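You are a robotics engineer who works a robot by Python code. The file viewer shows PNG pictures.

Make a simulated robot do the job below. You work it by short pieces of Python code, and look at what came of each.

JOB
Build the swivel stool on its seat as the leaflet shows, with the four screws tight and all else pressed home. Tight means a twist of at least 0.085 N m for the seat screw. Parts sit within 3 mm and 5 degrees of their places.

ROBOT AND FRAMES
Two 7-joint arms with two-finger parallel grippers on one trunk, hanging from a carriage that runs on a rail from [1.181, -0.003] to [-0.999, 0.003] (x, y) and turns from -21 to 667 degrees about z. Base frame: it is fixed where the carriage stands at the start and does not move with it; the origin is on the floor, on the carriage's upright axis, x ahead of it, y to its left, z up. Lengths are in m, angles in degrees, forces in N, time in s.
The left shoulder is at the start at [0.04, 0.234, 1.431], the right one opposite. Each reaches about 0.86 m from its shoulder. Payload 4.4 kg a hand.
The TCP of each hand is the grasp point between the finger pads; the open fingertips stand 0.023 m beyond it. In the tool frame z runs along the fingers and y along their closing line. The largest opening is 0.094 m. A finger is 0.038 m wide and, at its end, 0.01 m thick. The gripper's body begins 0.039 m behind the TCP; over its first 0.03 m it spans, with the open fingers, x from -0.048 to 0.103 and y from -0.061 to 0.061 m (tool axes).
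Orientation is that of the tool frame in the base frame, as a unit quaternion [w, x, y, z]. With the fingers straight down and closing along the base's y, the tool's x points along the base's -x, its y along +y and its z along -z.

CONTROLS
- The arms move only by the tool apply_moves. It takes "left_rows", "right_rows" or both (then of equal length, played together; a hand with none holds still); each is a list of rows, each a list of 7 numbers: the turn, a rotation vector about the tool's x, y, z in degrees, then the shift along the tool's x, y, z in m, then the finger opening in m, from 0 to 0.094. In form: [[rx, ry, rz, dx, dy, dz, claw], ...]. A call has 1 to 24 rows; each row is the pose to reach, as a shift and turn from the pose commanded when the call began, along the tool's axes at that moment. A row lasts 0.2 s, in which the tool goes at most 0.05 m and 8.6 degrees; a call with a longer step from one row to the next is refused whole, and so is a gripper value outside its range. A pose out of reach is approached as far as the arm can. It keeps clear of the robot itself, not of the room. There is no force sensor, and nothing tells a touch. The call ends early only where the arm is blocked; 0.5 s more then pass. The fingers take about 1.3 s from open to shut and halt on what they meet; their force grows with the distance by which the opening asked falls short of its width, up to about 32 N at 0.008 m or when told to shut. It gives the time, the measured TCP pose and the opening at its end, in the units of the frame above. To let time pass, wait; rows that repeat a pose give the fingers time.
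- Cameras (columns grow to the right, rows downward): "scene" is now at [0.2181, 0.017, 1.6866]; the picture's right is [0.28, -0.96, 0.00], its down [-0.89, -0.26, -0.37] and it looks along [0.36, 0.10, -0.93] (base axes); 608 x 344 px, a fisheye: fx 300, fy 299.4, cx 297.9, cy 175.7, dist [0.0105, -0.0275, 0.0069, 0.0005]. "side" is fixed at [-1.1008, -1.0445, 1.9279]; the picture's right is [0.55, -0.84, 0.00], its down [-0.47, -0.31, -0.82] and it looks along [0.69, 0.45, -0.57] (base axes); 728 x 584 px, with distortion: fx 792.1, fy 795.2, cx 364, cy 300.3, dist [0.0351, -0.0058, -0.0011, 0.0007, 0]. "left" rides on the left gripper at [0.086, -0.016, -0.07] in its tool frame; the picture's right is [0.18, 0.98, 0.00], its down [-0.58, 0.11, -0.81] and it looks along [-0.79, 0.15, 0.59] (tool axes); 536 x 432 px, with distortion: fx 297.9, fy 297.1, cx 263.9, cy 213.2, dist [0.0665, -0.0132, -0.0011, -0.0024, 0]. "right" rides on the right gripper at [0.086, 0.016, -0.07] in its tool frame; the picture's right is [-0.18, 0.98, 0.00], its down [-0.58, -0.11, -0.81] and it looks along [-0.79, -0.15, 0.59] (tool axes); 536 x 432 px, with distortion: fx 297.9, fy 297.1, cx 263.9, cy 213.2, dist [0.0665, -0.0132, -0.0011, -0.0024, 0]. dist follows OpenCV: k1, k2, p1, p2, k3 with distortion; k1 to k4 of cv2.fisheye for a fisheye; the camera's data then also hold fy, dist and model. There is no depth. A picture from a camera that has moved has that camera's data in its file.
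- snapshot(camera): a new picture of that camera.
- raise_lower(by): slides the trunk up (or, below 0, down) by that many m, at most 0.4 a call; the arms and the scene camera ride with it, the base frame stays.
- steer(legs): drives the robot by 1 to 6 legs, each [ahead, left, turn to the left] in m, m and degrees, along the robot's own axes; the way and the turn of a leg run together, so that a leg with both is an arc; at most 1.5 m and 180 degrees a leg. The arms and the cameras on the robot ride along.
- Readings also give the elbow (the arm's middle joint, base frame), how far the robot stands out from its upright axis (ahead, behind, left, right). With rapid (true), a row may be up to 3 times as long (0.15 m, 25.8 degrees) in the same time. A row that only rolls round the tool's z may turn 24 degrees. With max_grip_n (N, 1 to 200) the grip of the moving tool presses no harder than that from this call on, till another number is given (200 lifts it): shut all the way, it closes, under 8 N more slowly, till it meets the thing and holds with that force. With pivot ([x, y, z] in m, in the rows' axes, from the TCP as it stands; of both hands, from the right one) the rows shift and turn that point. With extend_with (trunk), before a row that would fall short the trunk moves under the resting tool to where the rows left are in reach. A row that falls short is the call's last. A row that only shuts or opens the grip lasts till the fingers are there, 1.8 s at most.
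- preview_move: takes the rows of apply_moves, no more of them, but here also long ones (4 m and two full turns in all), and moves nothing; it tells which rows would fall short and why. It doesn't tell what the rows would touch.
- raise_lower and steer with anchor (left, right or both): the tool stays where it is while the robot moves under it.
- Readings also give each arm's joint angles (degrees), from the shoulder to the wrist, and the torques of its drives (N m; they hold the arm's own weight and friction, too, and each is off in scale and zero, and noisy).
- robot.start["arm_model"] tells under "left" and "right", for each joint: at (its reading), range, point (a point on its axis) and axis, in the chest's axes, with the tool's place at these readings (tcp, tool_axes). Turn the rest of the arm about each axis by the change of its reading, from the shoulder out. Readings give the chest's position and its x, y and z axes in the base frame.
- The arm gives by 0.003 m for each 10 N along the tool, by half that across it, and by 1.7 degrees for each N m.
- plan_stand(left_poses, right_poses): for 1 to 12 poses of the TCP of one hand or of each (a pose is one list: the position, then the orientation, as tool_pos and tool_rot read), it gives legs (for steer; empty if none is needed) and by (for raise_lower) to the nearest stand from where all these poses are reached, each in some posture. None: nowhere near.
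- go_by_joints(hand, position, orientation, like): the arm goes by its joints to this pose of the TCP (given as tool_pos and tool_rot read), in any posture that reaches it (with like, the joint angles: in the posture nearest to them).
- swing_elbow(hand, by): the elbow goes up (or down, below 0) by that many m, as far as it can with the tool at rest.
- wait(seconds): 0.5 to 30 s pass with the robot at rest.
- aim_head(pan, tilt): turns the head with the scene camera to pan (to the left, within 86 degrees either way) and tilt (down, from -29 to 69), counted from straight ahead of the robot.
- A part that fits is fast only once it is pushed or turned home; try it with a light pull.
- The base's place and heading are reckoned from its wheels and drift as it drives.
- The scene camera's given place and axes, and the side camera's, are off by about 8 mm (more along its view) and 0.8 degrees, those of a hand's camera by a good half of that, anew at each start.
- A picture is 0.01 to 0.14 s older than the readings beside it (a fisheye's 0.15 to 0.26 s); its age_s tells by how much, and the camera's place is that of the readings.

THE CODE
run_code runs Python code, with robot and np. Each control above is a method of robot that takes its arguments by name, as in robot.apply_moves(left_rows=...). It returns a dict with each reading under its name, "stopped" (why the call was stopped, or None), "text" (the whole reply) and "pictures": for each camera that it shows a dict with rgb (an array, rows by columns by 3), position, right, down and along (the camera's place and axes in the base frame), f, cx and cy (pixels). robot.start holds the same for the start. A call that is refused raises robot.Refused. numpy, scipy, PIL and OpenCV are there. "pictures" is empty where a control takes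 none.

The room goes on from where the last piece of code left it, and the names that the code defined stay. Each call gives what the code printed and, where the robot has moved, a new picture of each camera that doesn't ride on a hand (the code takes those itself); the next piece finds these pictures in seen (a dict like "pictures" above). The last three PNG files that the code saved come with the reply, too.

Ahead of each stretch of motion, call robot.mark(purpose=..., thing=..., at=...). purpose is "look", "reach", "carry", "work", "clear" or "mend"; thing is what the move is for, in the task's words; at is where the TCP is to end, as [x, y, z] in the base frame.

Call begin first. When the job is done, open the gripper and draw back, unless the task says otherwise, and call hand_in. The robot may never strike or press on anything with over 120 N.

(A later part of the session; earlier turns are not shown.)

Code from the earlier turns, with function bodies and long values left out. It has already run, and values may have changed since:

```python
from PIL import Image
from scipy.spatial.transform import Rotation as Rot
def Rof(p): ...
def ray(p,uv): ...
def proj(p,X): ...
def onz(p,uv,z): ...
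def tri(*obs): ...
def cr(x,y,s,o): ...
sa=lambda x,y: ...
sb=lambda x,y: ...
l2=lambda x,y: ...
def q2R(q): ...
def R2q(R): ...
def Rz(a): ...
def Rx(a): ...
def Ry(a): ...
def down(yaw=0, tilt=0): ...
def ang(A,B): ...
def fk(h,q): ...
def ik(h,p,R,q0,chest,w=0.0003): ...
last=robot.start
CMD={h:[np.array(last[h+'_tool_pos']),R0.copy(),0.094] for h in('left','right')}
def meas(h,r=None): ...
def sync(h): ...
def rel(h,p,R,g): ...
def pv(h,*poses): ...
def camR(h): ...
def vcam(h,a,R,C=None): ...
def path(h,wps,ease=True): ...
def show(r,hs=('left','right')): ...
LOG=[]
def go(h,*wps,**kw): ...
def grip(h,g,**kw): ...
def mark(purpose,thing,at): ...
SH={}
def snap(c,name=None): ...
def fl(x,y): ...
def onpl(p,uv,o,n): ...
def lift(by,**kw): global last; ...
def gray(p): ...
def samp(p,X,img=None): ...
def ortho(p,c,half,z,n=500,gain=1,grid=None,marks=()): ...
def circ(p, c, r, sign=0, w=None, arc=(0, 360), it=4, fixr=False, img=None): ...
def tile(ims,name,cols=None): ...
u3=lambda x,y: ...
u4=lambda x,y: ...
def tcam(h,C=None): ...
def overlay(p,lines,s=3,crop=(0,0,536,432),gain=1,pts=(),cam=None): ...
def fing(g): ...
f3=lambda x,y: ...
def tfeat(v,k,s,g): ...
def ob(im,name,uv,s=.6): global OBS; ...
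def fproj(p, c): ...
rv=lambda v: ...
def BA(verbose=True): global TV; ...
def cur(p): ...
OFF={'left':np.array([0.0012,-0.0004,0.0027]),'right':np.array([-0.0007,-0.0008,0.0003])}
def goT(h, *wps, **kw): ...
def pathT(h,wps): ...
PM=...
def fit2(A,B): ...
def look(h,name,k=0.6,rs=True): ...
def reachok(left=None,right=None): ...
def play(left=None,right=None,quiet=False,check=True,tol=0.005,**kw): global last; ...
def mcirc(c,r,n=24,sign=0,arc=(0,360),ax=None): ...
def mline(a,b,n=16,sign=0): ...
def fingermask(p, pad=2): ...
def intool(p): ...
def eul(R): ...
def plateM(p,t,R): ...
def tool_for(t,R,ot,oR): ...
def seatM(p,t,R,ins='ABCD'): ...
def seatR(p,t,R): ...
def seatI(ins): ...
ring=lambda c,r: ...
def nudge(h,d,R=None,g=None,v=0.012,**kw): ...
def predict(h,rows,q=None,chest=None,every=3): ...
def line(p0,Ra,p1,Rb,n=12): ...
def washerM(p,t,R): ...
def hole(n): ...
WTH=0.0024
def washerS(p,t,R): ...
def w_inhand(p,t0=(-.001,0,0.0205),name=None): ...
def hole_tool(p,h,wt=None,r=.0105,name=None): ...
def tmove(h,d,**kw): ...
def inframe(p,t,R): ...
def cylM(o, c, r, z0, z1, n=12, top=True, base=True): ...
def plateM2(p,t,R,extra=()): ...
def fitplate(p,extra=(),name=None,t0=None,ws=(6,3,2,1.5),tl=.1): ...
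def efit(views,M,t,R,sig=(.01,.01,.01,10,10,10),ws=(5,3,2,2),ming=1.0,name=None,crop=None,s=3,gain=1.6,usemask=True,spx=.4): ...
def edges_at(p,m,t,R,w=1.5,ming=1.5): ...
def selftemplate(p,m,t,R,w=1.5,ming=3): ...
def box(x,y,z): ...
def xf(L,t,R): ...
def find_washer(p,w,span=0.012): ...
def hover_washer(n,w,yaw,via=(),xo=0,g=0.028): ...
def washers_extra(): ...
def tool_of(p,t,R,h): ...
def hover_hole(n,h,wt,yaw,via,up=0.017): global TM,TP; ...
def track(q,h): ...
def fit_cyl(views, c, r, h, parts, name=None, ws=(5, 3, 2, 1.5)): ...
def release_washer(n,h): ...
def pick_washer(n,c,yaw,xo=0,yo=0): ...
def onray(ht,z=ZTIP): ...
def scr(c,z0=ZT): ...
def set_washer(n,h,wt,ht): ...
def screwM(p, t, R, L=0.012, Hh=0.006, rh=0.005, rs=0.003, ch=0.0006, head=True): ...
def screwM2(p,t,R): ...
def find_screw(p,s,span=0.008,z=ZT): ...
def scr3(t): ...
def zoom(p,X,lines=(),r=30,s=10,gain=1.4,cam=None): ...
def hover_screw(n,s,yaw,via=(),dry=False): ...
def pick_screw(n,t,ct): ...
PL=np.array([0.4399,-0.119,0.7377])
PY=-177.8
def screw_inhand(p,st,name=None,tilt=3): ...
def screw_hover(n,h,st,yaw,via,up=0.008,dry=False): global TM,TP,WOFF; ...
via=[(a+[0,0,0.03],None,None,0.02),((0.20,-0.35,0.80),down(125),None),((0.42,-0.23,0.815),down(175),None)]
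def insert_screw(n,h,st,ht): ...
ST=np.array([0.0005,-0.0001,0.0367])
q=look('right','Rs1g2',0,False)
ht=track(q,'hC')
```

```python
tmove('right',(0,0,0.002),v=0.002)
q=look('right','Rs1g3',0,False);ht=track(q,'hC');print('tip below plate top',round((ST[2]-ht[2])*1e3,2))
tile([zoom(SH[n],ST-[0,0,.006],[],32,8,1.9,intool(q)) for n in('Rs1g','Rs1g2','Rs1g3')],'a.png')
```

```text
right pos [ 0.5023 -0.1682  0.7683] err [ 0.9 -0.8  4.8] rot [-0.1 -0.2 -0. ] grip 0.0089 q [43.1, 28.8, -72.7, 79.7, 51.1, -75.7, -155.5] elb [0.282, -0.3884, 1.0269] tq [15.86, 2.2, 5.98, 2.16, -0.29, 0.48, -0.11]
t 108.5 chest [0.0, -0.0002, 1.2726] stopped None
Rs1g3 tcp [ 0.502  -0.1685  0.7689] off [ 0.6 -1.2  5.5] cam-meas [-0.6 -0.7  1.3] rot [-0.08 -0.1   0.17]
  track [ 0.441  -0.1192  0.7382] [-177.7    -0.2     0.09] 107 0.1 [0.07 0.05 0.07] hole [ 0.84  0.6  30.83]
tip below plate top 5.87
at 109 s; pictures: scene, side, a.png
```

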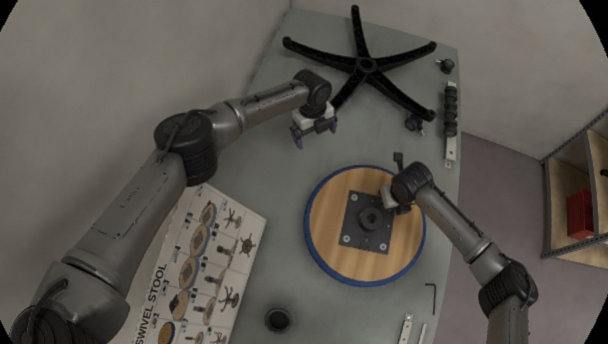

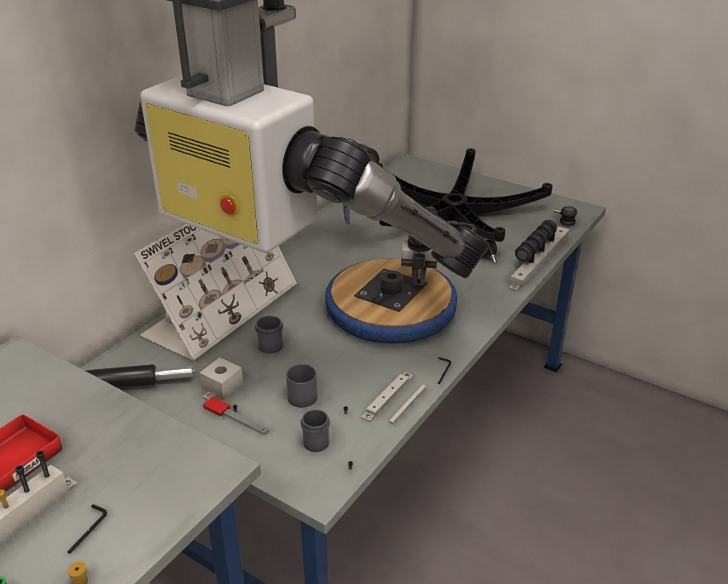

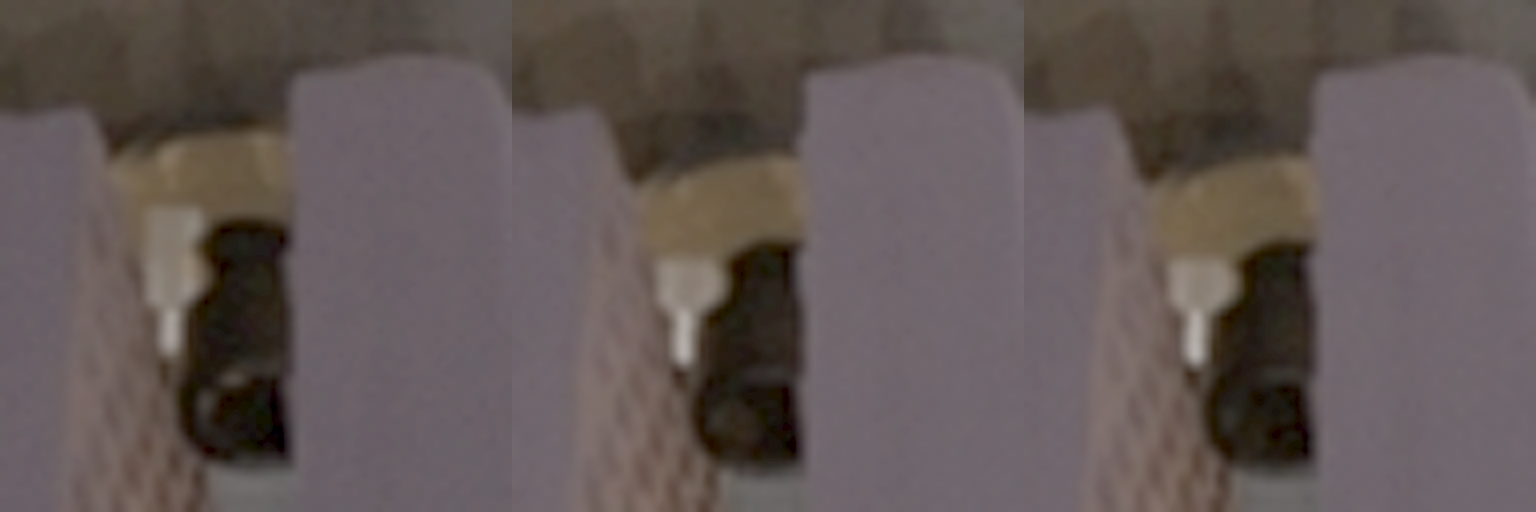

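```python
def roll(h,deg,step=23.5,g=None,quiet=True,slow_end=0,**kw):
    global last
    g=CMD[h][2] if g is None else g
    n=int(np.ceil(abs(deg)/step+1)); w=np.ones(n); w[0]=w[-1]=.5
    if n<3: w=np.ones(n)
    A=np.cumsum(w)/w.sum()*deg
    r=robot.apply_moves(**{h+'_rows':[[0,0,float(a),0,0,0,g] for a in A]},**kw);last=r
    CMD[h][1]=CMD[h][1]@Rz(deg);CMD[h][2]=g
    LOG.append(({k:v for k,v in r.items() if k!='pictures'},{h:list(CMD[h]) for h in CMD}))
    e=ang(meas(h)[1],CMD[h][1])
    if not quiet or r['stopped'] or e>2: show(r,(h,))
    if r['stopped'] or e>4: print(r['text'][-300:]);raise RuntimeError('roll stopped')
    return r
def allow(h):
    return last.get(h+" joints allow a turn about the tool's z of")
def plate_z(n,h,extra_st=ST):
    p=cur(look('right',n,0,False));t,R,i=fitplate(p,washers_extra(),ws=(5,3,2,1.5));ht=tool_of(p,t,R,h)
    print('  plate',t,i['n'],i['med'],i['sd'][:3],'hole in tool',np.round(ht*1e3,2));return ht,p
print(allow('right'),robot.preview_move(right_rows=[[0,0,a,0,0,0,0] for a in np.linspace(20,305,16)])['text'])
mark('work','seat screw',CMD['right'][0]+OFF['right'])
roll('right',305,quiet=False);print(allow('right'))
ht,p=plate_z('Rs1h','hC');Image.fromarray(zoom(p,ST-[0,0,.006],[],32,10,1.9,intool(p))).save('a.png')
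```

```text
[310.0, -20.0] every row is in reach
right pos [ 0.5028 -0.1684  0.767 ] err [ 1.4 -1.   3.5] rot [ 0.1  0.1 -0.1] grip 0.0089 q [16.6, -9.1, 1.3, 79.4, -9.1, -96.0, 100.6] elb [0.1763, -0.1729, 0.9262] tq [13.39, -2.08, 0.01, 6.65, -0.47, 0.42, -0.03]
t 111.8 chest [-0.0001, 0.0001, 1.2722] stopped None
[10.0, -330.0]
Rs1h tcp [ 0.5032 -0.1692  0.7678] off [ 1.8 -1.9  4.3] cam-meas [ 0.7 -1.7  1.6] rot [ 0.02  0.19 -0.18]
  plate [ 0.441  -0.1196  0.7373] 91 0.21 [0.07 0.06 0.08] hole in tool [-0.77 -0.45 30.59]
at 112 s; pictures: scene, side, a.png
```

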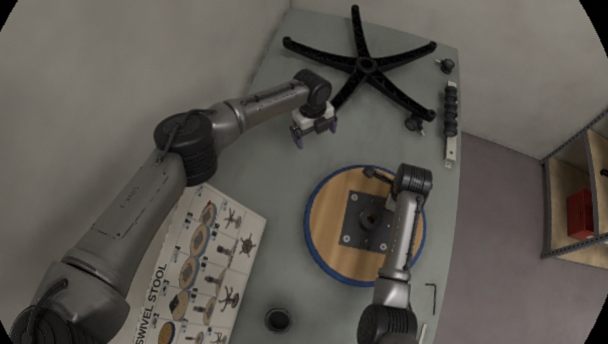

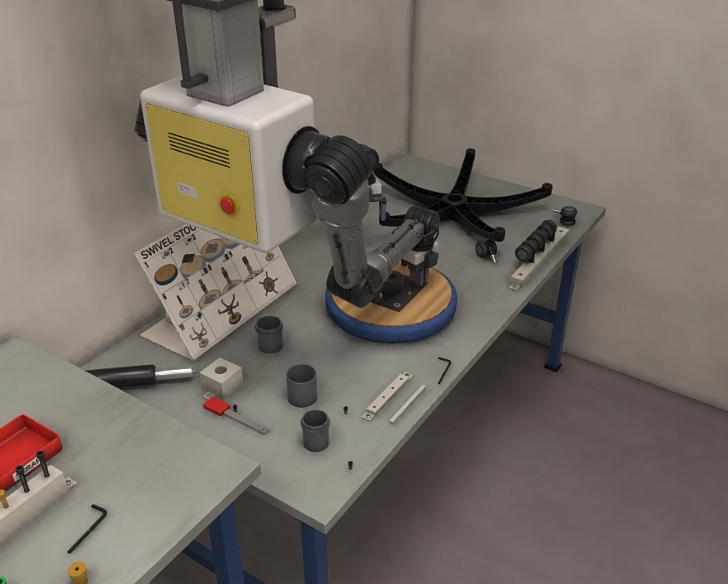

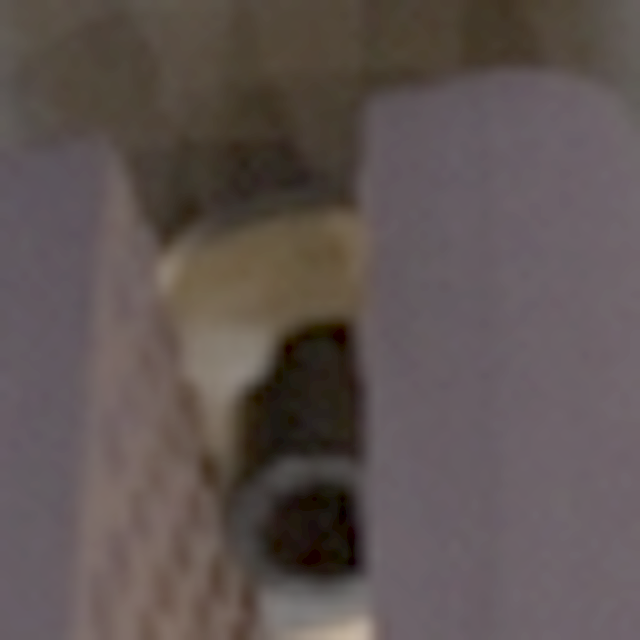

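```python
def roll(h,deg,step=23.5,g=None,quiet=True,dz=0,**kw):
    global last
    g=CMD[h][2] if g is None else g
    n=int(np.ceil(abs(deg)/step+1)); w=np.ones(n); w[0]=w[-1]=.5
    if n<3: w=np.ones(n)
    A=np.cumsum(w)/w.sum()
    r=robot.apply_moves(**{h+'_rows':[[0,0,float(a*deg),0,0,float(a*dz),g] for a in A]},**kw);last=r
    CMD[h][0]=CMD[h][0]+CMD[h][1]@[0,0,dz];CMD[h][1]=CMD[h][1]@Rz(deg);CMD[h][2]=g
    LOG.append(({k:v for k,v in r.items() if k!='pictures'},{h:list(CMD[h]) for h in CMD}))
    e=ang(meas(h)[1],CMD[h][1])
    if not quiet or r['stopped'] or e>2: show(r,(h,))
    if r['stopped'] or e>4: print(r['text'][-300:]);raise RuntimeError('roll stopped')
    return r
def headM(p,t,R):
    # origin at the head's underside
    o=R.T@(p['position']-t);a=np.degrees(np.arctan2(o[1],o[0]));m=[mcirc((0,0,.0055),.0049,16,arc=(a+100,a+265)),mcirc((0,0,0),.005,14,arc=(a-85,a+90))]
    for s in(1,-1):
        e=.005*np.array([np.cos(np.radians(a+s*87)),np.sin(np.radians(a+s*87))]);m.append(mline((*e,0),(*e,.0055),5))
    return np.concatenate(m)
def head_gap(n,h,guess):
    p=cur(look('right',n,0,False));t,R,i=fitplate(p,washers_extra(),ws=(5,3,2,1.5));H=t+R@np.r_[PM[h],0];ht=tool_of(p,t,R,h)
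    c,_,j=efit([p],headM,H+[0,0,WTH+guess],np.eye(3),sig=(.00015,.00015,.003,.01,.01,.01),ws=(3,2,1.5),ming=3)
    gap=c[2]-H[2]-WTH;print('  hole in tool',np.round(ht*1e3,2),'gap under head %.2f mm'%(gap*1e3),j['n'],j['med'])
    return gap,ht,zoom(p,H+[0,0,.005],[ring(c,.005),ring(c+[0,0,.0058],.005),ring(H+[0,0,WTH],.009)],30,8,1.7)
grip('right',0.018,quiet=True)
try: roll('right',-320,dz=0.0007,quiet=False)
except robot.Refused as e: print('refused',e); roll('right',-320,quiet=False)
print(allow('right'))
gap,ht,im=head_gap('Rs1i','hC',0.0028);Image.fromarray(im).save('a.png')
```

```text
right pos [ 0.5036 -0.1702  0.7661] err [ 2.2 -2.8  3.3] rot [0.1 0.1 0.1] grip 0.018 q [44.9, 29.1, -75.6, 79.1, 53.1, -74.3, -169.9] elb [0.2866, -0.389, 1.0347] tq [17.74, 2.01, 7.09, 3.26, -0.05, 0.03, 0.0]
t 115.7 chest [0.0, -0.0001, 1.2721] stopped None
[330.0, -10.0]
Rs1i tcp [ 0.503  -0.1703  0.7676] off [ 1.6 -2.9  4.8] cam-meas [-1.1 -0.2  3. ] rot [-0.09  0.14  0.15]
  hole in tool [ 0.77 -0.72 29.01] gap under head 2.90 mm 29 0.59
at 116 s; pictures: scene, side, a.png
```

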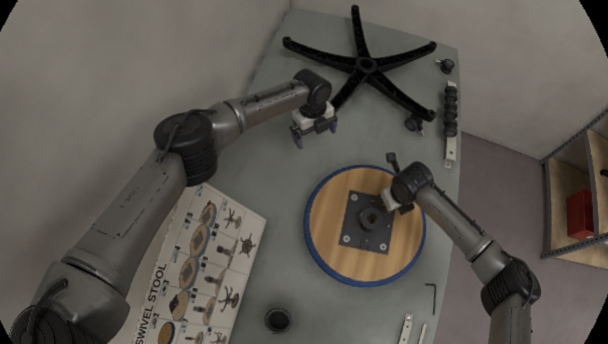

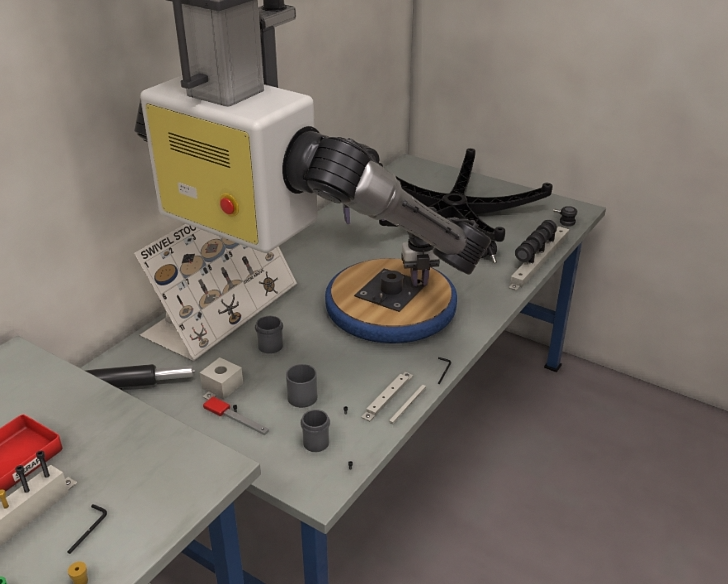

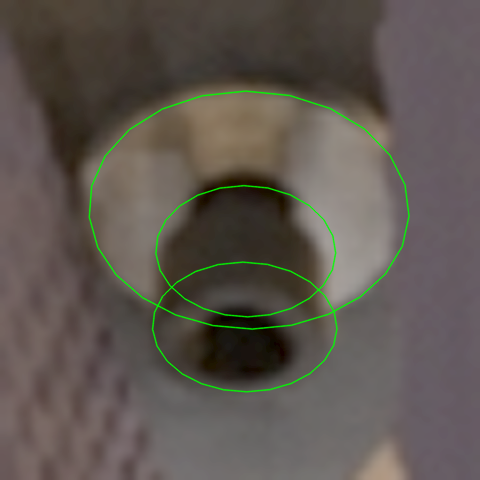

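```python
def headM(p,t,R):
    o=R.T@(p['position']-t);a=np.degrees(np.arctan2(o[1],o[0]));m=[mcirc((0,0,.0055),.0049,18,arc=(a+105,a+262))]
    for s in(1,-1):
        m.append(mcirc((0,0,0),.005,5,arc=(a+s*50,a+s*90)))
    return np.concatenate(m)
def stroke(n,h,deg=320,dz=0.0012,back=-0.0003,g=0.018):
    grip('right',0.0,quiet=True);r=roll('right',deg,dz=dz)
    print('  J7 torque',r['right_joint torques'][6],'z',r['right_tool_pos'][2],'yaw lag',np.round(np.degrees(Rot.from_matrix(CMD['right'][1].T@meas('right')[1]).as_rotvec()),2),'grip',r['right_gripper_width'],'q7',r['right_joint angles'][6])
    grip('right',g,quiet=True);roll('right',-deg,dz=back)
g0,ht,im0=head_gap('Rs1i','hC',0.0035)
stroke('Rs1','hC')
g1,ht,im1=head_gap('Rs1j','hC',g0-0.0009);tile([im0,im1],'a.png')
```

```text
Rs1i tcp [ 0.503  -0.1703  0.7676] off [ 1.6 -2.9  4.8] cam-meas [-1.1 -0.2  3. ] rot [-0.09  0.14  0.15]
  hole in tool [ 0.78 -0.72 29.02] gap under head 3.00 mm 18 0.41
  J7 torque -0.08 z 0.7653 yaw lag [0.1  0.23 0.46] grip 0.0084 q7 101.1
Rs1j tcp [ 0.5032 -0.1692  0.7652] off [ 1.8 -1.8  3.4] cam-meas [ 0.7 -1.1 -1.1] rot [ 0.   -0.16  0.37]
  hole in tool [-1.44 -3.17 29.37] gap under head 1.48 mm 19 0.44
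at 124 s; pictures: scene, side, a.png
```

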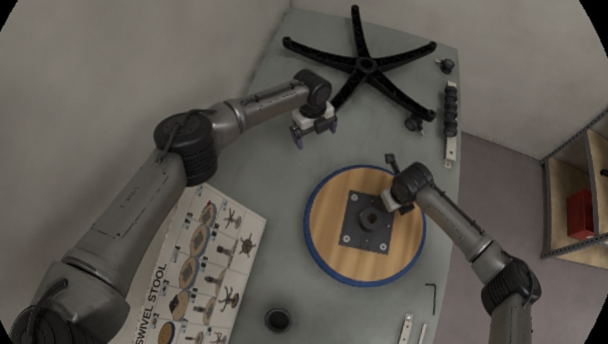

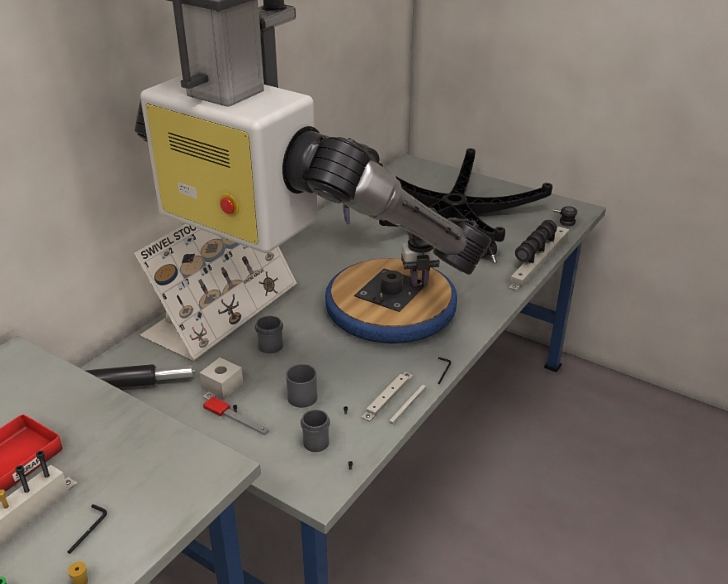

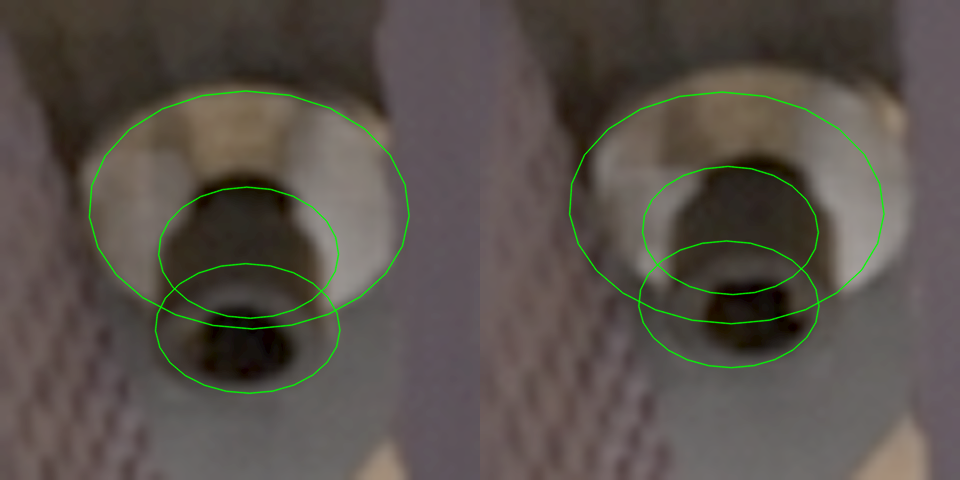

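```python
def fitplate(p,extra=(),name=None,t0=None,ws=(6,3,2,1.5),tl=.1,sy=.4,y0=None):
    return efit([cur(p)],lambda a,b,c:plateM2(a,b,c,extra),PL if t0 is None else t0,Rz(PY if y0 is None else y0),sig=(.004,.004,.004,tl,tl,sy),ws=ws,name=name,s=2.5,ming=1.5)
for n in('Rs1i','Rs1j'):
    p=cur(SH[n]);t,R,i=fitplate(p,washers_extra(),'a.png',ws=(10,6,3,2,1.5),sy=3);print(t,eul(R),i,np.round(tool_of(p,t,R,'hC')*1e3,2))
pl=snap('left','L16')
for n in('L15','L16'):
    t,R,i=fitplate(SH[n],(),'b.png',sy=3);print(n,t,eul(R),i)
```

```text
[ 0.4411 -0.1197  0.7386] [-177.7    -0.04   -0.01] {'n': 106, 'med': 0.29, 'sd': array([0.07, 0.05, 0.05, 0.07, 0.07, 0.08])} [ 0.79 -0.72 29.01]
[ 0.4382 -0.1179  0.7362] [-177.92   -0.17   -0.14] {'n': 88, 'med': 0.23, 'sd': array([0.08, 0.05, 0.06, 0.08, 0.08, 0.09])} [-1.46 -3.16 29.36]
L15 [ 0.441  -0.1164  0.7394] [-177.84   -0.11    0.15] {'n': 188, 'med': 0.11, 'sd': array([0.36, 0.45, 0.25, 0.06, 0.06, 0.12])}
L16 [ 0.4409 -0.1168  0.7389] [-177.87   -0.12    0.19] {'n': 180, 'med': 0.11, 'sd': array([0.4 , 0.49, 0.28, 0.07, 0.07, 0.12])}
at 124 s; pictures: a.png, b.png
```

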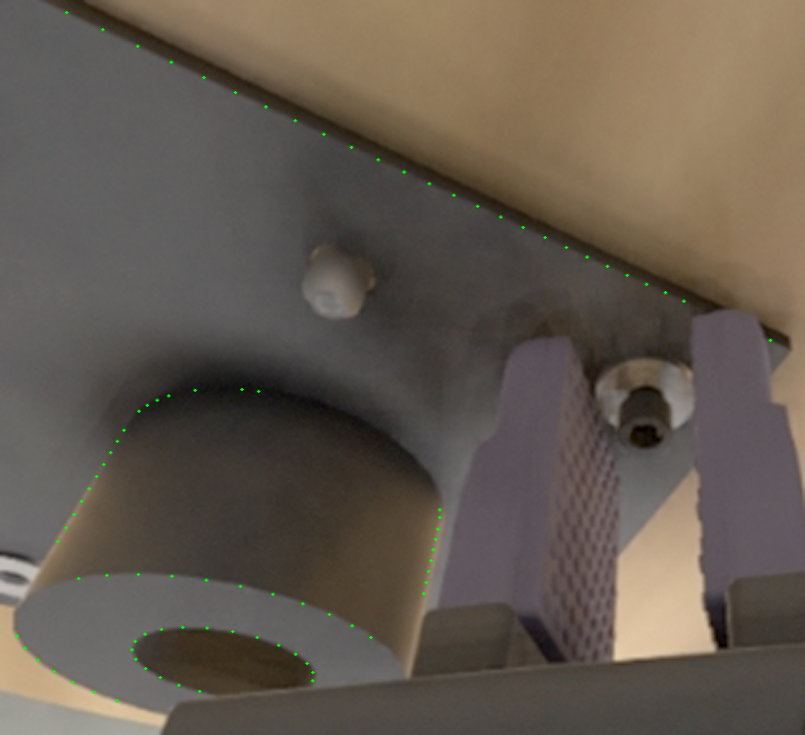

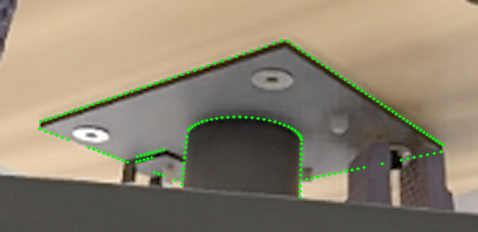

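```python
def signed(p,m,t,R,out):
    # sign so that the picture is brighter toward 'out' (model frame vectors)
    X=m[:,:3]@R.T+t;uv=proj(p,X).reshape(-1,2);tu=proj(p,X+1e-4*m[:,3:6]@R.T).reshape(-1,2)-uv;o=proj(p,X+1e-4*out@R.T).reshape(-1,2)-uv
    m=m.copy();m[:,6]=np.sign(tu[:,1]*o[:,0]-tu[:,0]*o[:,1]);return m
_plateM2=plateM2
def plateM2(p,t,R,extra=()):
    m=_plateM2(p,t,R,extra);e=(np.abs(m[:,0])>.0799)|(np.abs(m[:,1])>.0699)
    out=np.c_[np.sign(m[e,0])*(np.abs(m[e,0])>.0799),np.sign(m[e,1])*(np.abs(m[e,1])>.0699),0*m[e,0]]
    m[e]=signed(p,m[e],t,R,out);return m
def head_gap(n,h,guess,new=True):
    p=cur(look('right',n,0,False) if new else SH[n]);t,R,i=fitplate(p,washers_extra(),ws=(9,5,3,2,1.5));H=t+R@np.r_[PM[h],0];ht=tool_of(p,t,R,h)
    def WM(pp,tt,RR):
        o=pp['position']-tt;a=np.degrees(np.arctan2(o[1],o[0]));m=mcirc((0,0,0),.009,40,arc=(a-120,a+120));return signed(pp,m,tt,RR,-m[:,:3]/.009)
    w,_,iw=efit([p],WM,H+[0,0,WTH],np.eye(3),sig=(.002,.002,.00001,.01,.01,.01),ws=(3,1.5,1))
    def HM(pp,tt,RR):
        m=headM(pp,tt,RR);o=m[:,:3]*[1,1,0];return signed(pp,m,tt,RR,o/.005)
    c,_,j=efit([p],HM,w+[0,0,guess],np.eye(3),sig=(.0001,.0001,.003,.01,.01,.01),ws=(3,2,1.5),ming=3)
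    gap=c[2]-w[2];print('  hole in tool',np.round(ht*1e3,2),'washer off',np.round((w-H)[:2]*1e3,2),'gap under head %.2f mm'%(gap*1e3),j['n'],j['med'])
    return gap,p['Rt'].T@(w-[0,0,WTH]-p['tcp']),zoom(p,H+[0,0,.005],[ring(c,.005),ring(c+[0,0,.0058],.005),ring(w,.009)],30,8,1.7)
g0,ht,im0=head_gap('Rs1i','hC',0.003,False);g1,ht,im1=head_gap('Rs1j','hC',0.002,False);tile([im0,im1],'a.png')
```

```text
hole in tool [ 0.78 -0.72 29.02] washer off [-0.15  0.31] gap under head 3.12 mm 25 0.97
  hole in tool [ 0.97 -0.59 27.65] washer off [-0.1   0.31] gap under head 2.15 mm 20 0.65
at 124 s; pictures: a.png
```

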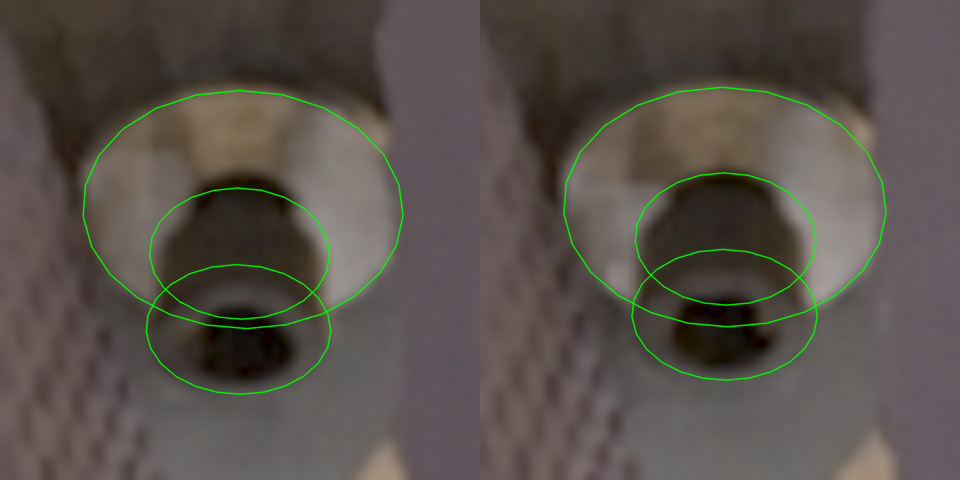

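```python
def stroke(deg=320,dz=0.0008,back=-0.0008,g=0.018,N=None,ret=True):
    r0=grip('right',0.0,quiet=True,**({'max_grip_n':N} if N else {}));r=roll('right',deg,dz=dz)
    print('  J7 torque',r0['right_joint torques'][6],'->',r['right_joint torques'][6],'z',r['right_tool_pos'][2],'lag',np.round(np.degrees(Rot.from_matrix(CMD['right'][1].T@meas('right')[1]).as_rotvec()),2),'grip',r['right_gripper_width'],'q7',r['right_joint angles'][6])
    if ret: grip('right',g,quiet=True);roll('right',-deg,dz=back)
    return r['right_joint torques'][6]
ims=[];g1=0.00215
for k in range(2):
    tq=stroke(N=22)
    g1,ht,im=head_gap('Rs1k%d'%k,'hC',max(g1-0.0009,0));ims.append(im)
tile(ims,'a.png')
```

```text
J7 torque -0.09 -> -0.07 z 0.7639 lag [-0.15  0.18  0.14] grip 0.0087 q7 101.2
Rs1k0 tcp [ 0.5029 -0.1699  0.7645] off [ 1.5 -2.5  2.7] cam-meas [0.1 0.2 0.3] rot [-0.31  0.1   0.01]
  hole in tool [ 0.54 -1.03 26.75] washer off [-0.17  0.32] gap under head 1.37 mm 23 0.72
  J7 torque -0.08 -> -0.04 z 0.7629 lag [0.01 0.16 0.3 ] grip 0.0086 q7 101.7
Rs1k1 tcp [ 0.5021 -0.1695  0.7664] off [ 0.7 -2.1  4.5] cam-meas [ 1.6 -2.4  0.9] rot [-0.2   0.21 -0.02]
  hole in tool [ 0.6  -0.27 27.87] washer off [-0.14  0.34] gap under head 1.46 mm 26 0.38
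at 142 s; pictures: scene, side, a.png
```

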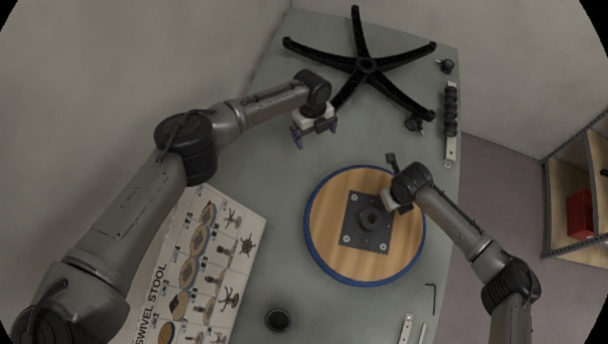

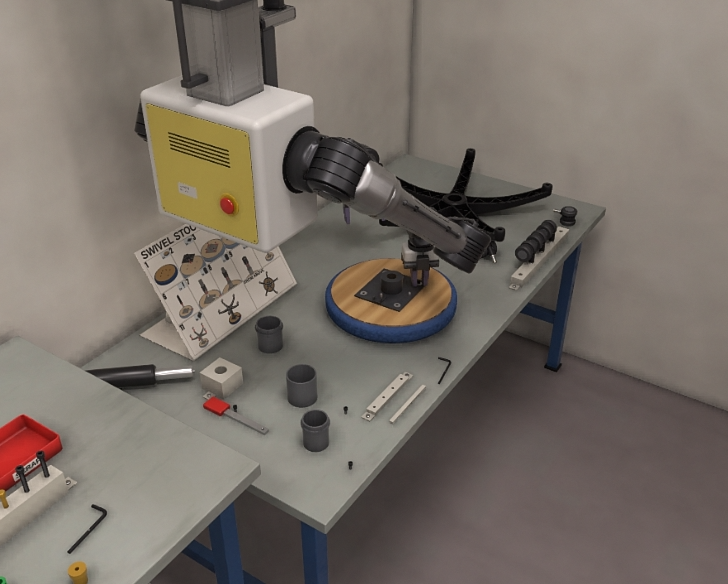

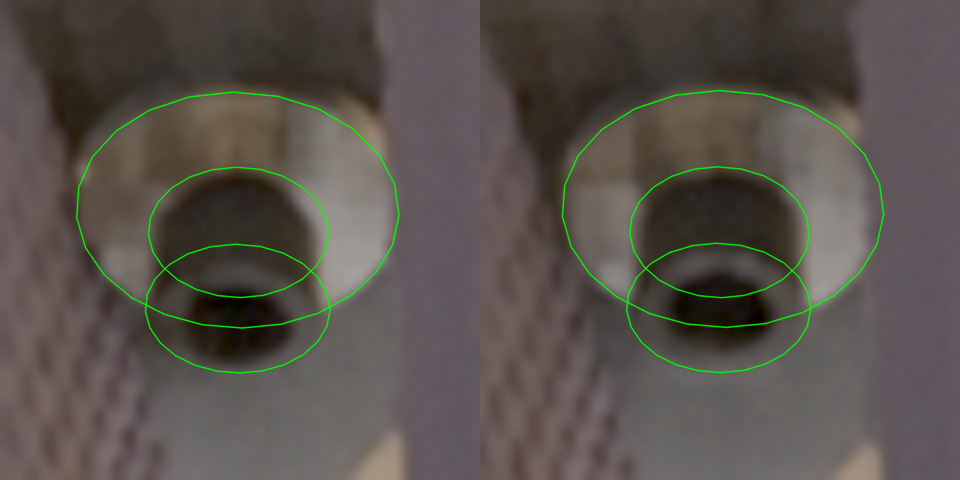

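```python
tq=stroke(ret=False)
print(last['right_joint torques'])
p=look('right','Rs1l',0,False);Image.fromarray(zoom(p,np.array([0,0,.023]),[],30,8,1.9,intool(p))).save('a.png')
```

```text
J7 torque -0.06 -> -0.08 z 0.7642 lag [-0.15  0.18  0.3 ] grip 0.0089 q7 102.6
[14.44, -2.31, -0.18, 6.58, -0.27, 0.04, -0.08]
Rs1l tcp [ 0.5021 -0.169   0.7646] off [ 0.7 -1.6  3.6] cam-meas [ 0.7 -1.3  0.9] rot [ 0.06 -0.07 -0.25]
at 147 s; pictures: scene, side, a.png
```

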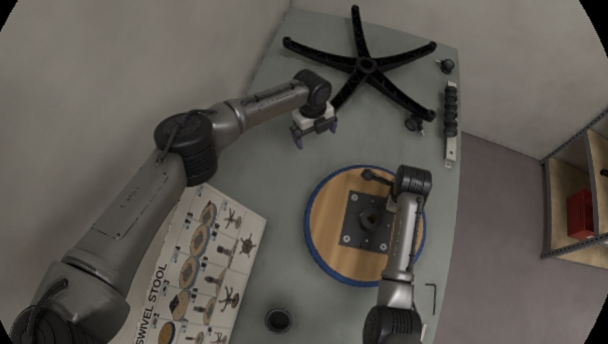

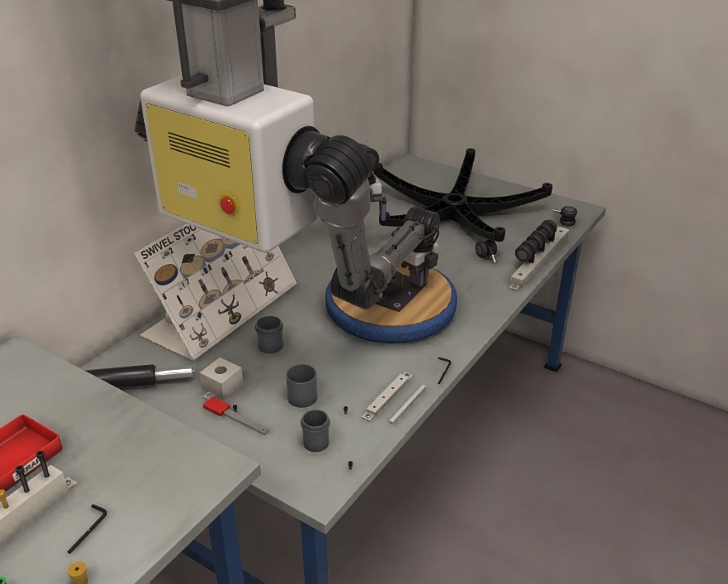

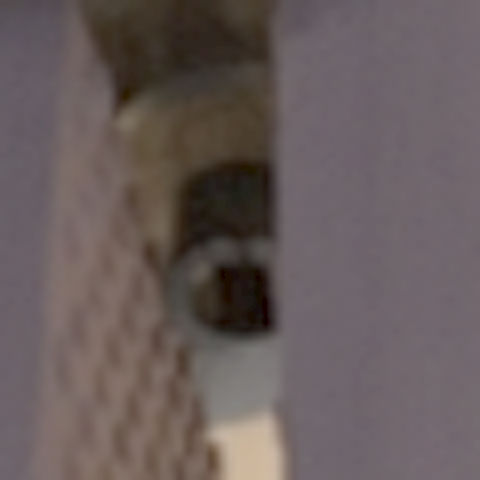

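```python
grip('right',0.018,quiet=True);roll('right',-320,dz=-0.0008)
g1,ht,im=head_gap('Rs1m','hC',0.0002)
def headview(n,h,half=0.011,z=0.008,res=380):
    p=cur(SH[n]);t,R,i=fitplate(p,washers_extra(),ws=(9,5,3,2,1.5));H=t+R@np.r_[PM[h],0]
    return ortho(p,H,half,H[2]+z,res,2.0,None,[(H[0],H[1],0.005)])
tile([headview(n,'hC') for n in('Rs1j','Rs1k0','Rs1k1','Rs1m')],'a.png')
```

```text
Rs1m tcp [ 0.5023 -0.1695  0.765 ] off [ 0.9 -2.1  3.2] cam-meas [ 0.4 -1.   1.7] rot [-0.09 -0.28  0.07]
  hole in tool [ 0.84 -0.5  27.44] washer off [-0.12  0.33] gap under head -0.61 mm 20 0.37
at 151 s; pictures: scene, side, a.png
```

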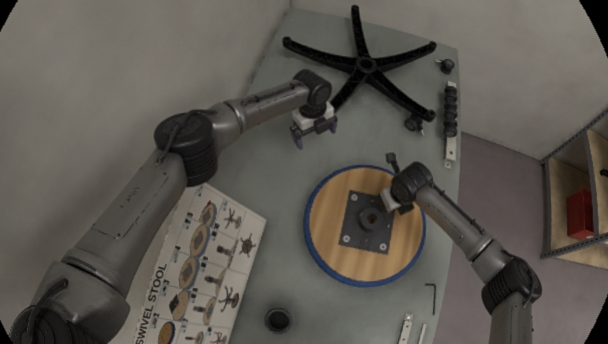

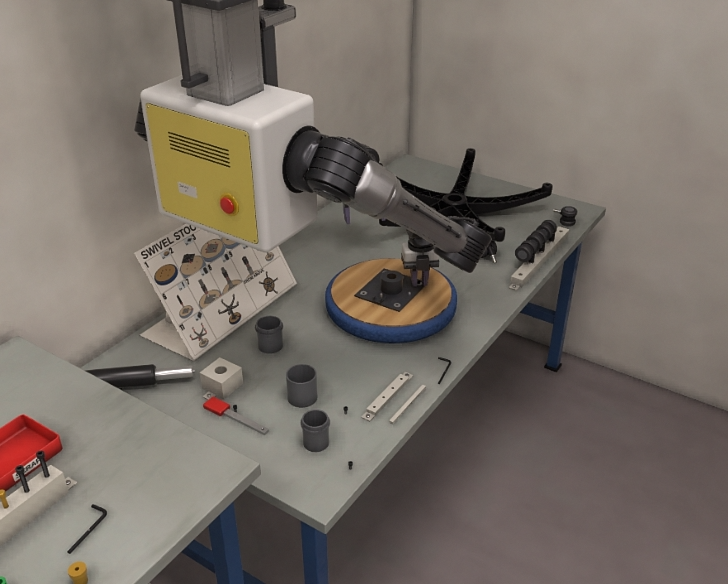

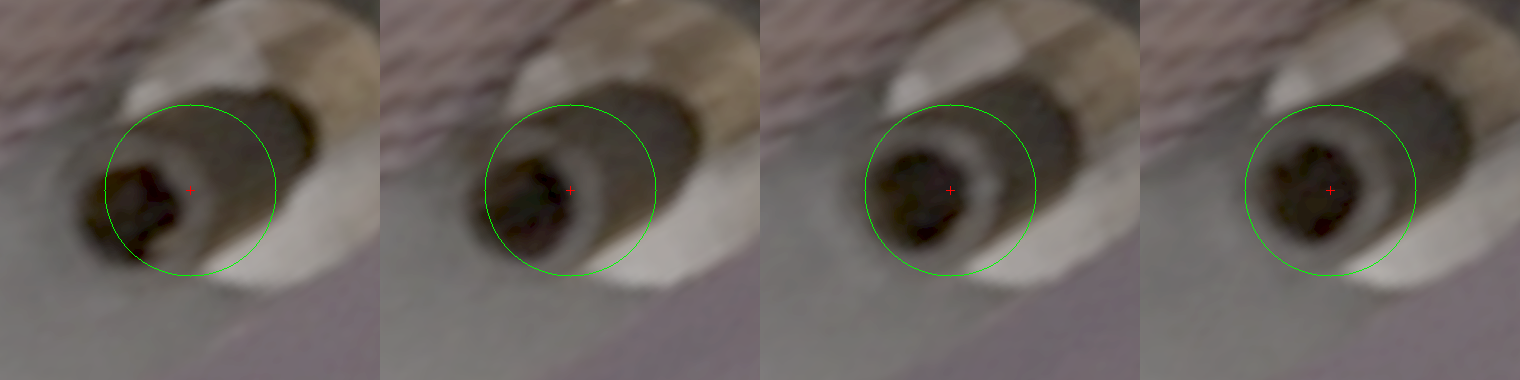

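```python
def rep(r): print('  tq',r['right_joint torques'],'z',r['right_tool_pos'][2],'lag',np.round(np.degrees(Rot.from_matrix(CMD['right'][1].T@meas('right')[1]).as_rotvec()),2),'grip',r['right_gripper_width'],'q7',r['right_joint angles'][6])
rep(grip('right',0.0,quiet=True))
rep(roll('right',200,dz=0.0004))
if abs(last['right_joint torques'][6]+0.06)<0.1: rep(roll('right',120,dz=0.0002))
p=look('right','Rs1n',0,False);t,R,i=fitplate(p,washers_extra(),ws=(9,5,3,2,1.5),sy=3);print(t,eul(R),i)
```

```text
tq [17.86, 3.92, 7.01, 2.7, -0.35, 0.0, -0.08] z 0.765 lag [-0.19  0.18 -0.09] grip 0.0084 q7 -169.2
  tq [15.29, 2.27, 4.47, 5.72, -0.57, -0.06, -0.04] z 0.7645 lag [ 0.02 -0.11  0.3 ] grip 0.0084 q7 8.0
  tq [15.28, -2.79, -0.28, 6.78, -0.17, 0.44, 0.04] z 0.765 lag [0.5  0.12 0.14] grip 0.0092 q7 102.2
Rs1n tcp [ 0.5025 -0.1706  0.7652] off [ 1.1 -3.3  4. ] cam-meas [-0.8 -0.1  0.5] rot [ 0.03  0.4  -0.18]
[ 0.4433 -0.1176  0.7399] [-177.79    0.08    0.1 ] {'n': 84, 'med': 0.47, 'sd': array([0.06, 0.07, 0.08, 0.05, 0.07, 0.11])}
at 156 s; pictures: scene, side
```

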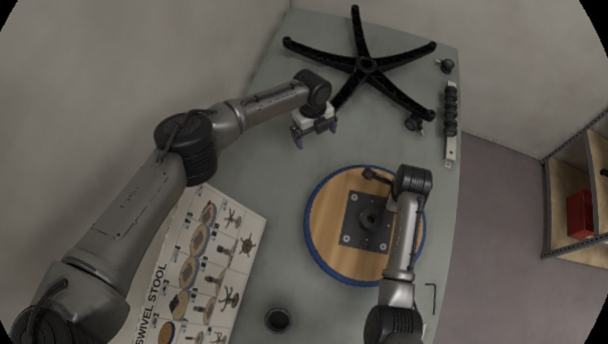

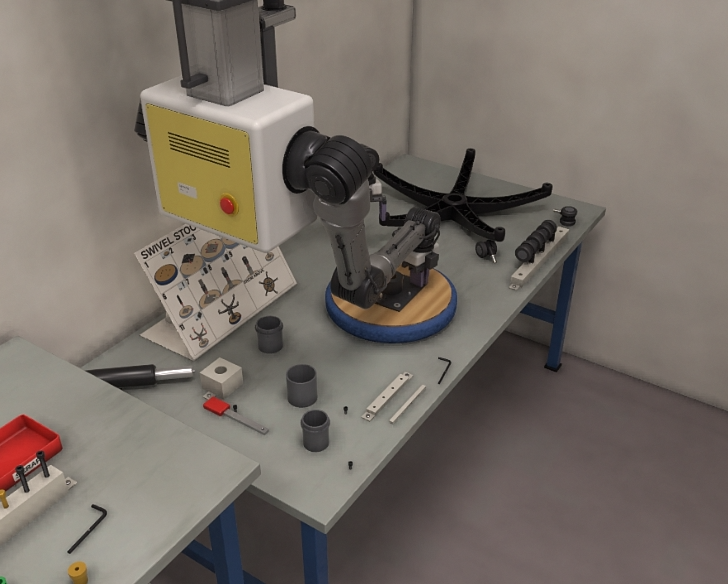

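```python
b=np.array([l[0]['right_joint torques'][6] for l in LOG[:-1]]);print('baseline',b.mean(),b.std(),len(b),allow('right'))
r=robot.apply_moves(right_rows=[[0,0,a,0,0,0,0] for a in(0,1,3,5)],max_grip_n=200);last=r;CMD['right'][1]=CMD['right'][1]@Rz(5);rep(r)
r=robot.apply_moves(right_rows=[[0,0,a,0,0,0,0] for a in(2,4)]);last=r;CMD['right'][1]=CMD['right'][1]@Rz(4);rep(r)
pl=snap('left','L17');t,R,i=fitplate(pl,(),'b.png',sy=3);print(t,eul(R),i)
p=look('right','Rs1o',0,False);t,R,i=fitplate(p,washers_extra(),'a.png',ws=(9,5,3,2,1.5),sy=3);print(t,eul(R),i)
```

```text
baseline -0.05321839080459769 0.02805963488811229 87 [20.0, -330.0]
  tq [16.64, -3.76, -0.74, 7.8, -0.01, 0.37, 0.08] z 0.765 lag [ 0.07 -0.09 -0.21] grip 0.0088 q7 106.6
  tq [15.48, -3.67, -0.8, 7.63, -0.01, 0.62, 0.03] z 0.765 lag [ 0.07 -0.09 -0.45] grip 0.0089 q7 109.5
[ 0.4414 -0.1167  0.739 ] [-177.98   -0.08    0.18] {'n': 182, 'med': 0.11, 'sd': array([0.37, 0.46, 0.26, 0.06, 0.06, 0.12])}
Rs1o tcp [ 0.5026 -0.1701  0.7658] off [ 1.2 -2.7  4.5] cam-meas [-0.2  0.3  1.5] rot [-0.2   0.09  0.48]
[ 0.4428 -0.1183  0.7397] [-177.47    0.13   -0.02] {'n': 99, 'med': 0.27, 'sd': array([0.07, 0.06, 0.07, 0.05, 0.06, 0.1 ])}
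at 158 s; pictures: scene, side, b.png, a.png
```

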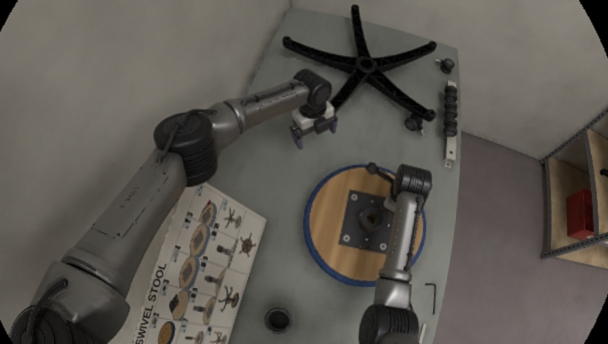

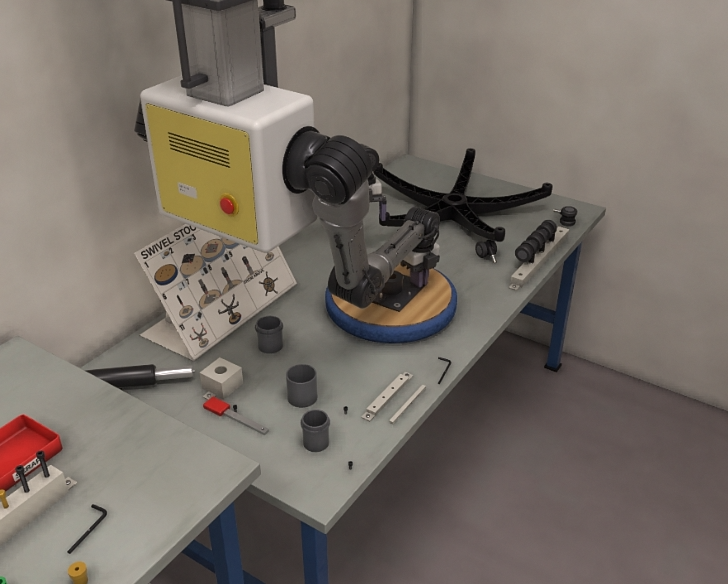

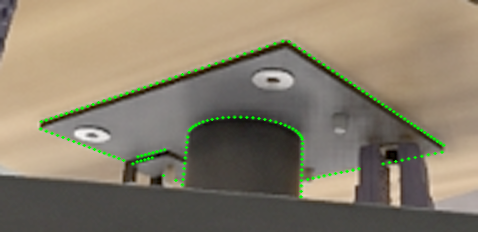

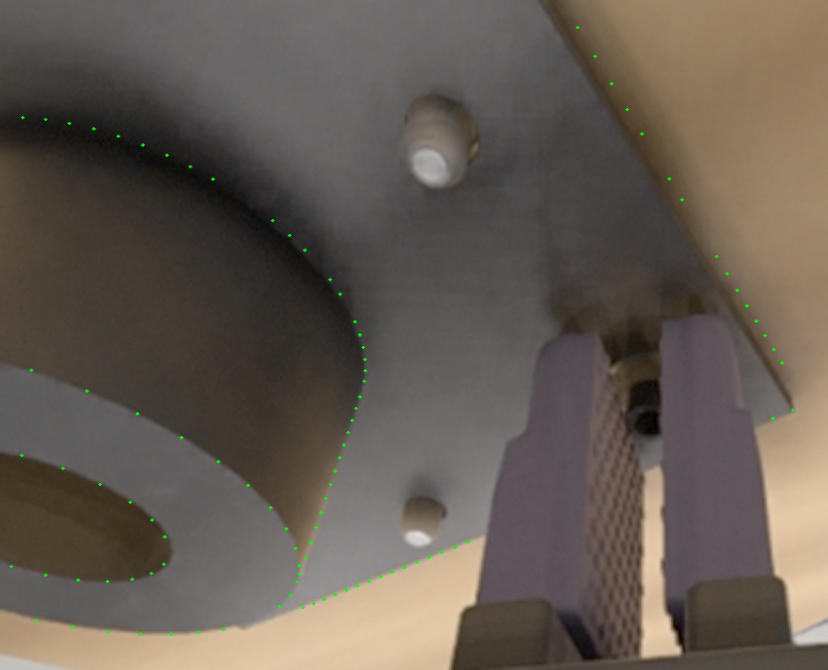

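```python
grip('right',0.018,quiet=True);roll('right',-150,dz=-0.0003)
p=look('right','Rs1p',0,False)
rep(grip('right',0.0,quiet=True))
for k in range(3): rep(roll('right',50,step=14))
```

```text
Rs1p tcp [ 0.5023 -0.1699  0.7652] off [ 0.9 -2.5  3.6] cam-meas [ 0.  -1.6  0.5] rot [-0.02 -0.03  0.16]
  tq [15.18, 1.74, 4.36, 6.33, -0.1, 0.15, -0.06] z 0.7649 lag [-0.11 -0.04 -0.07] grip 0.0077 q7 -10.1
  tq [13.94, 1.16, 3.37, 5.75, -0.39, 0.13, -0.03] z 0.765 lag [-0.11  0.12  0.18] grip 0.0086 q7 31.0
  tq [13.22, -2.16, 0.85, 6.0, -0.03, 0.14, 0.1] z 0.7658 lag [0.16 0.04 0.23] grip 0.0086 q7 71.1
  tq [14.01, -2.58, -0.24, 5.81, -0.23, 0.49, 0.08] z 0.7641 lag [ 0.23 -0.12  0.22] grip 0.0087 q7 109.6
at 166 s; pictures: scene, side
```

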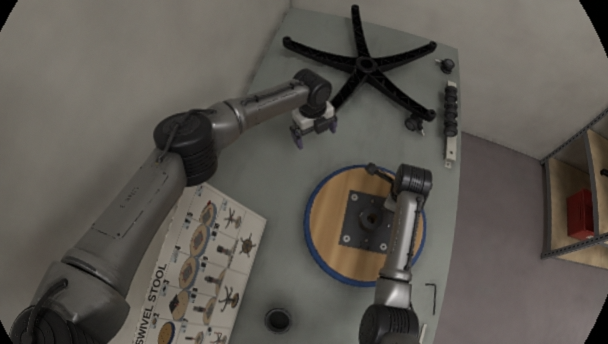

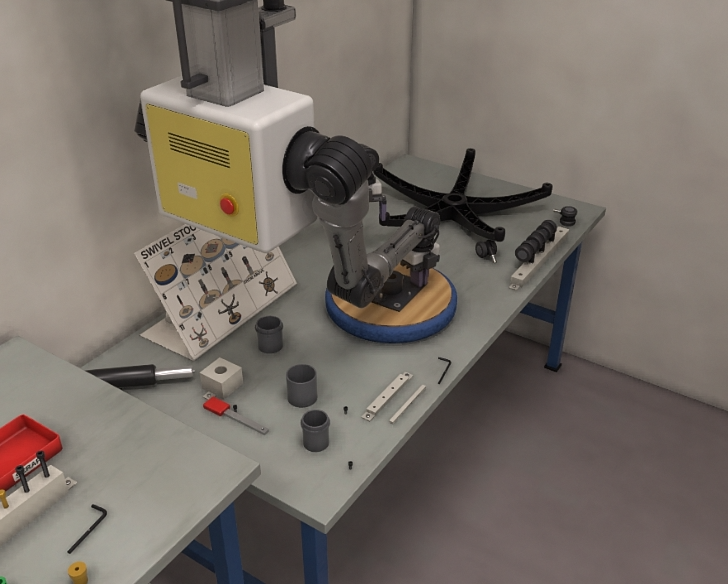

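```python
mark('clear','seat screw',CMD['right'][0]+[0,0,0.02])
grip('right',0.024,quiet=True);p=look('right','Rs1q',0,False)
def sockview(n,h,half=0.007,z=0.0085,res=380):
    p=cur(SH[n]);H=hole(h)+[0.0008,-0.0005,0];H[2]=p['tcp'][2]-0.0275
    im=ortho(p,H,half,H[2]+z,res).astype(float).mean(2);lo,hi=np.percentile(im[110:270,110:270],[1,99]);im=((im-lo)/(hi-lo)).clip(0,1)*255
    return np.dstack([im]*3).astype(np.uint8)
tile([sockview(n,'hC') for n in('Rs1j','Rs1k0','Rs1k1','Rs1m','Rs1p','Rs1q')],'a.png',3)
```

```text
Rs1q tcp [ 0.5024 -0.1698  0.7644] off [ 1.  -2.4  2.8] cam-meas [ 0.3 -1.2  1.6] rot [-0.   -0.07 -0.36]
at 167 s; pictures: scene, side, a.png
```

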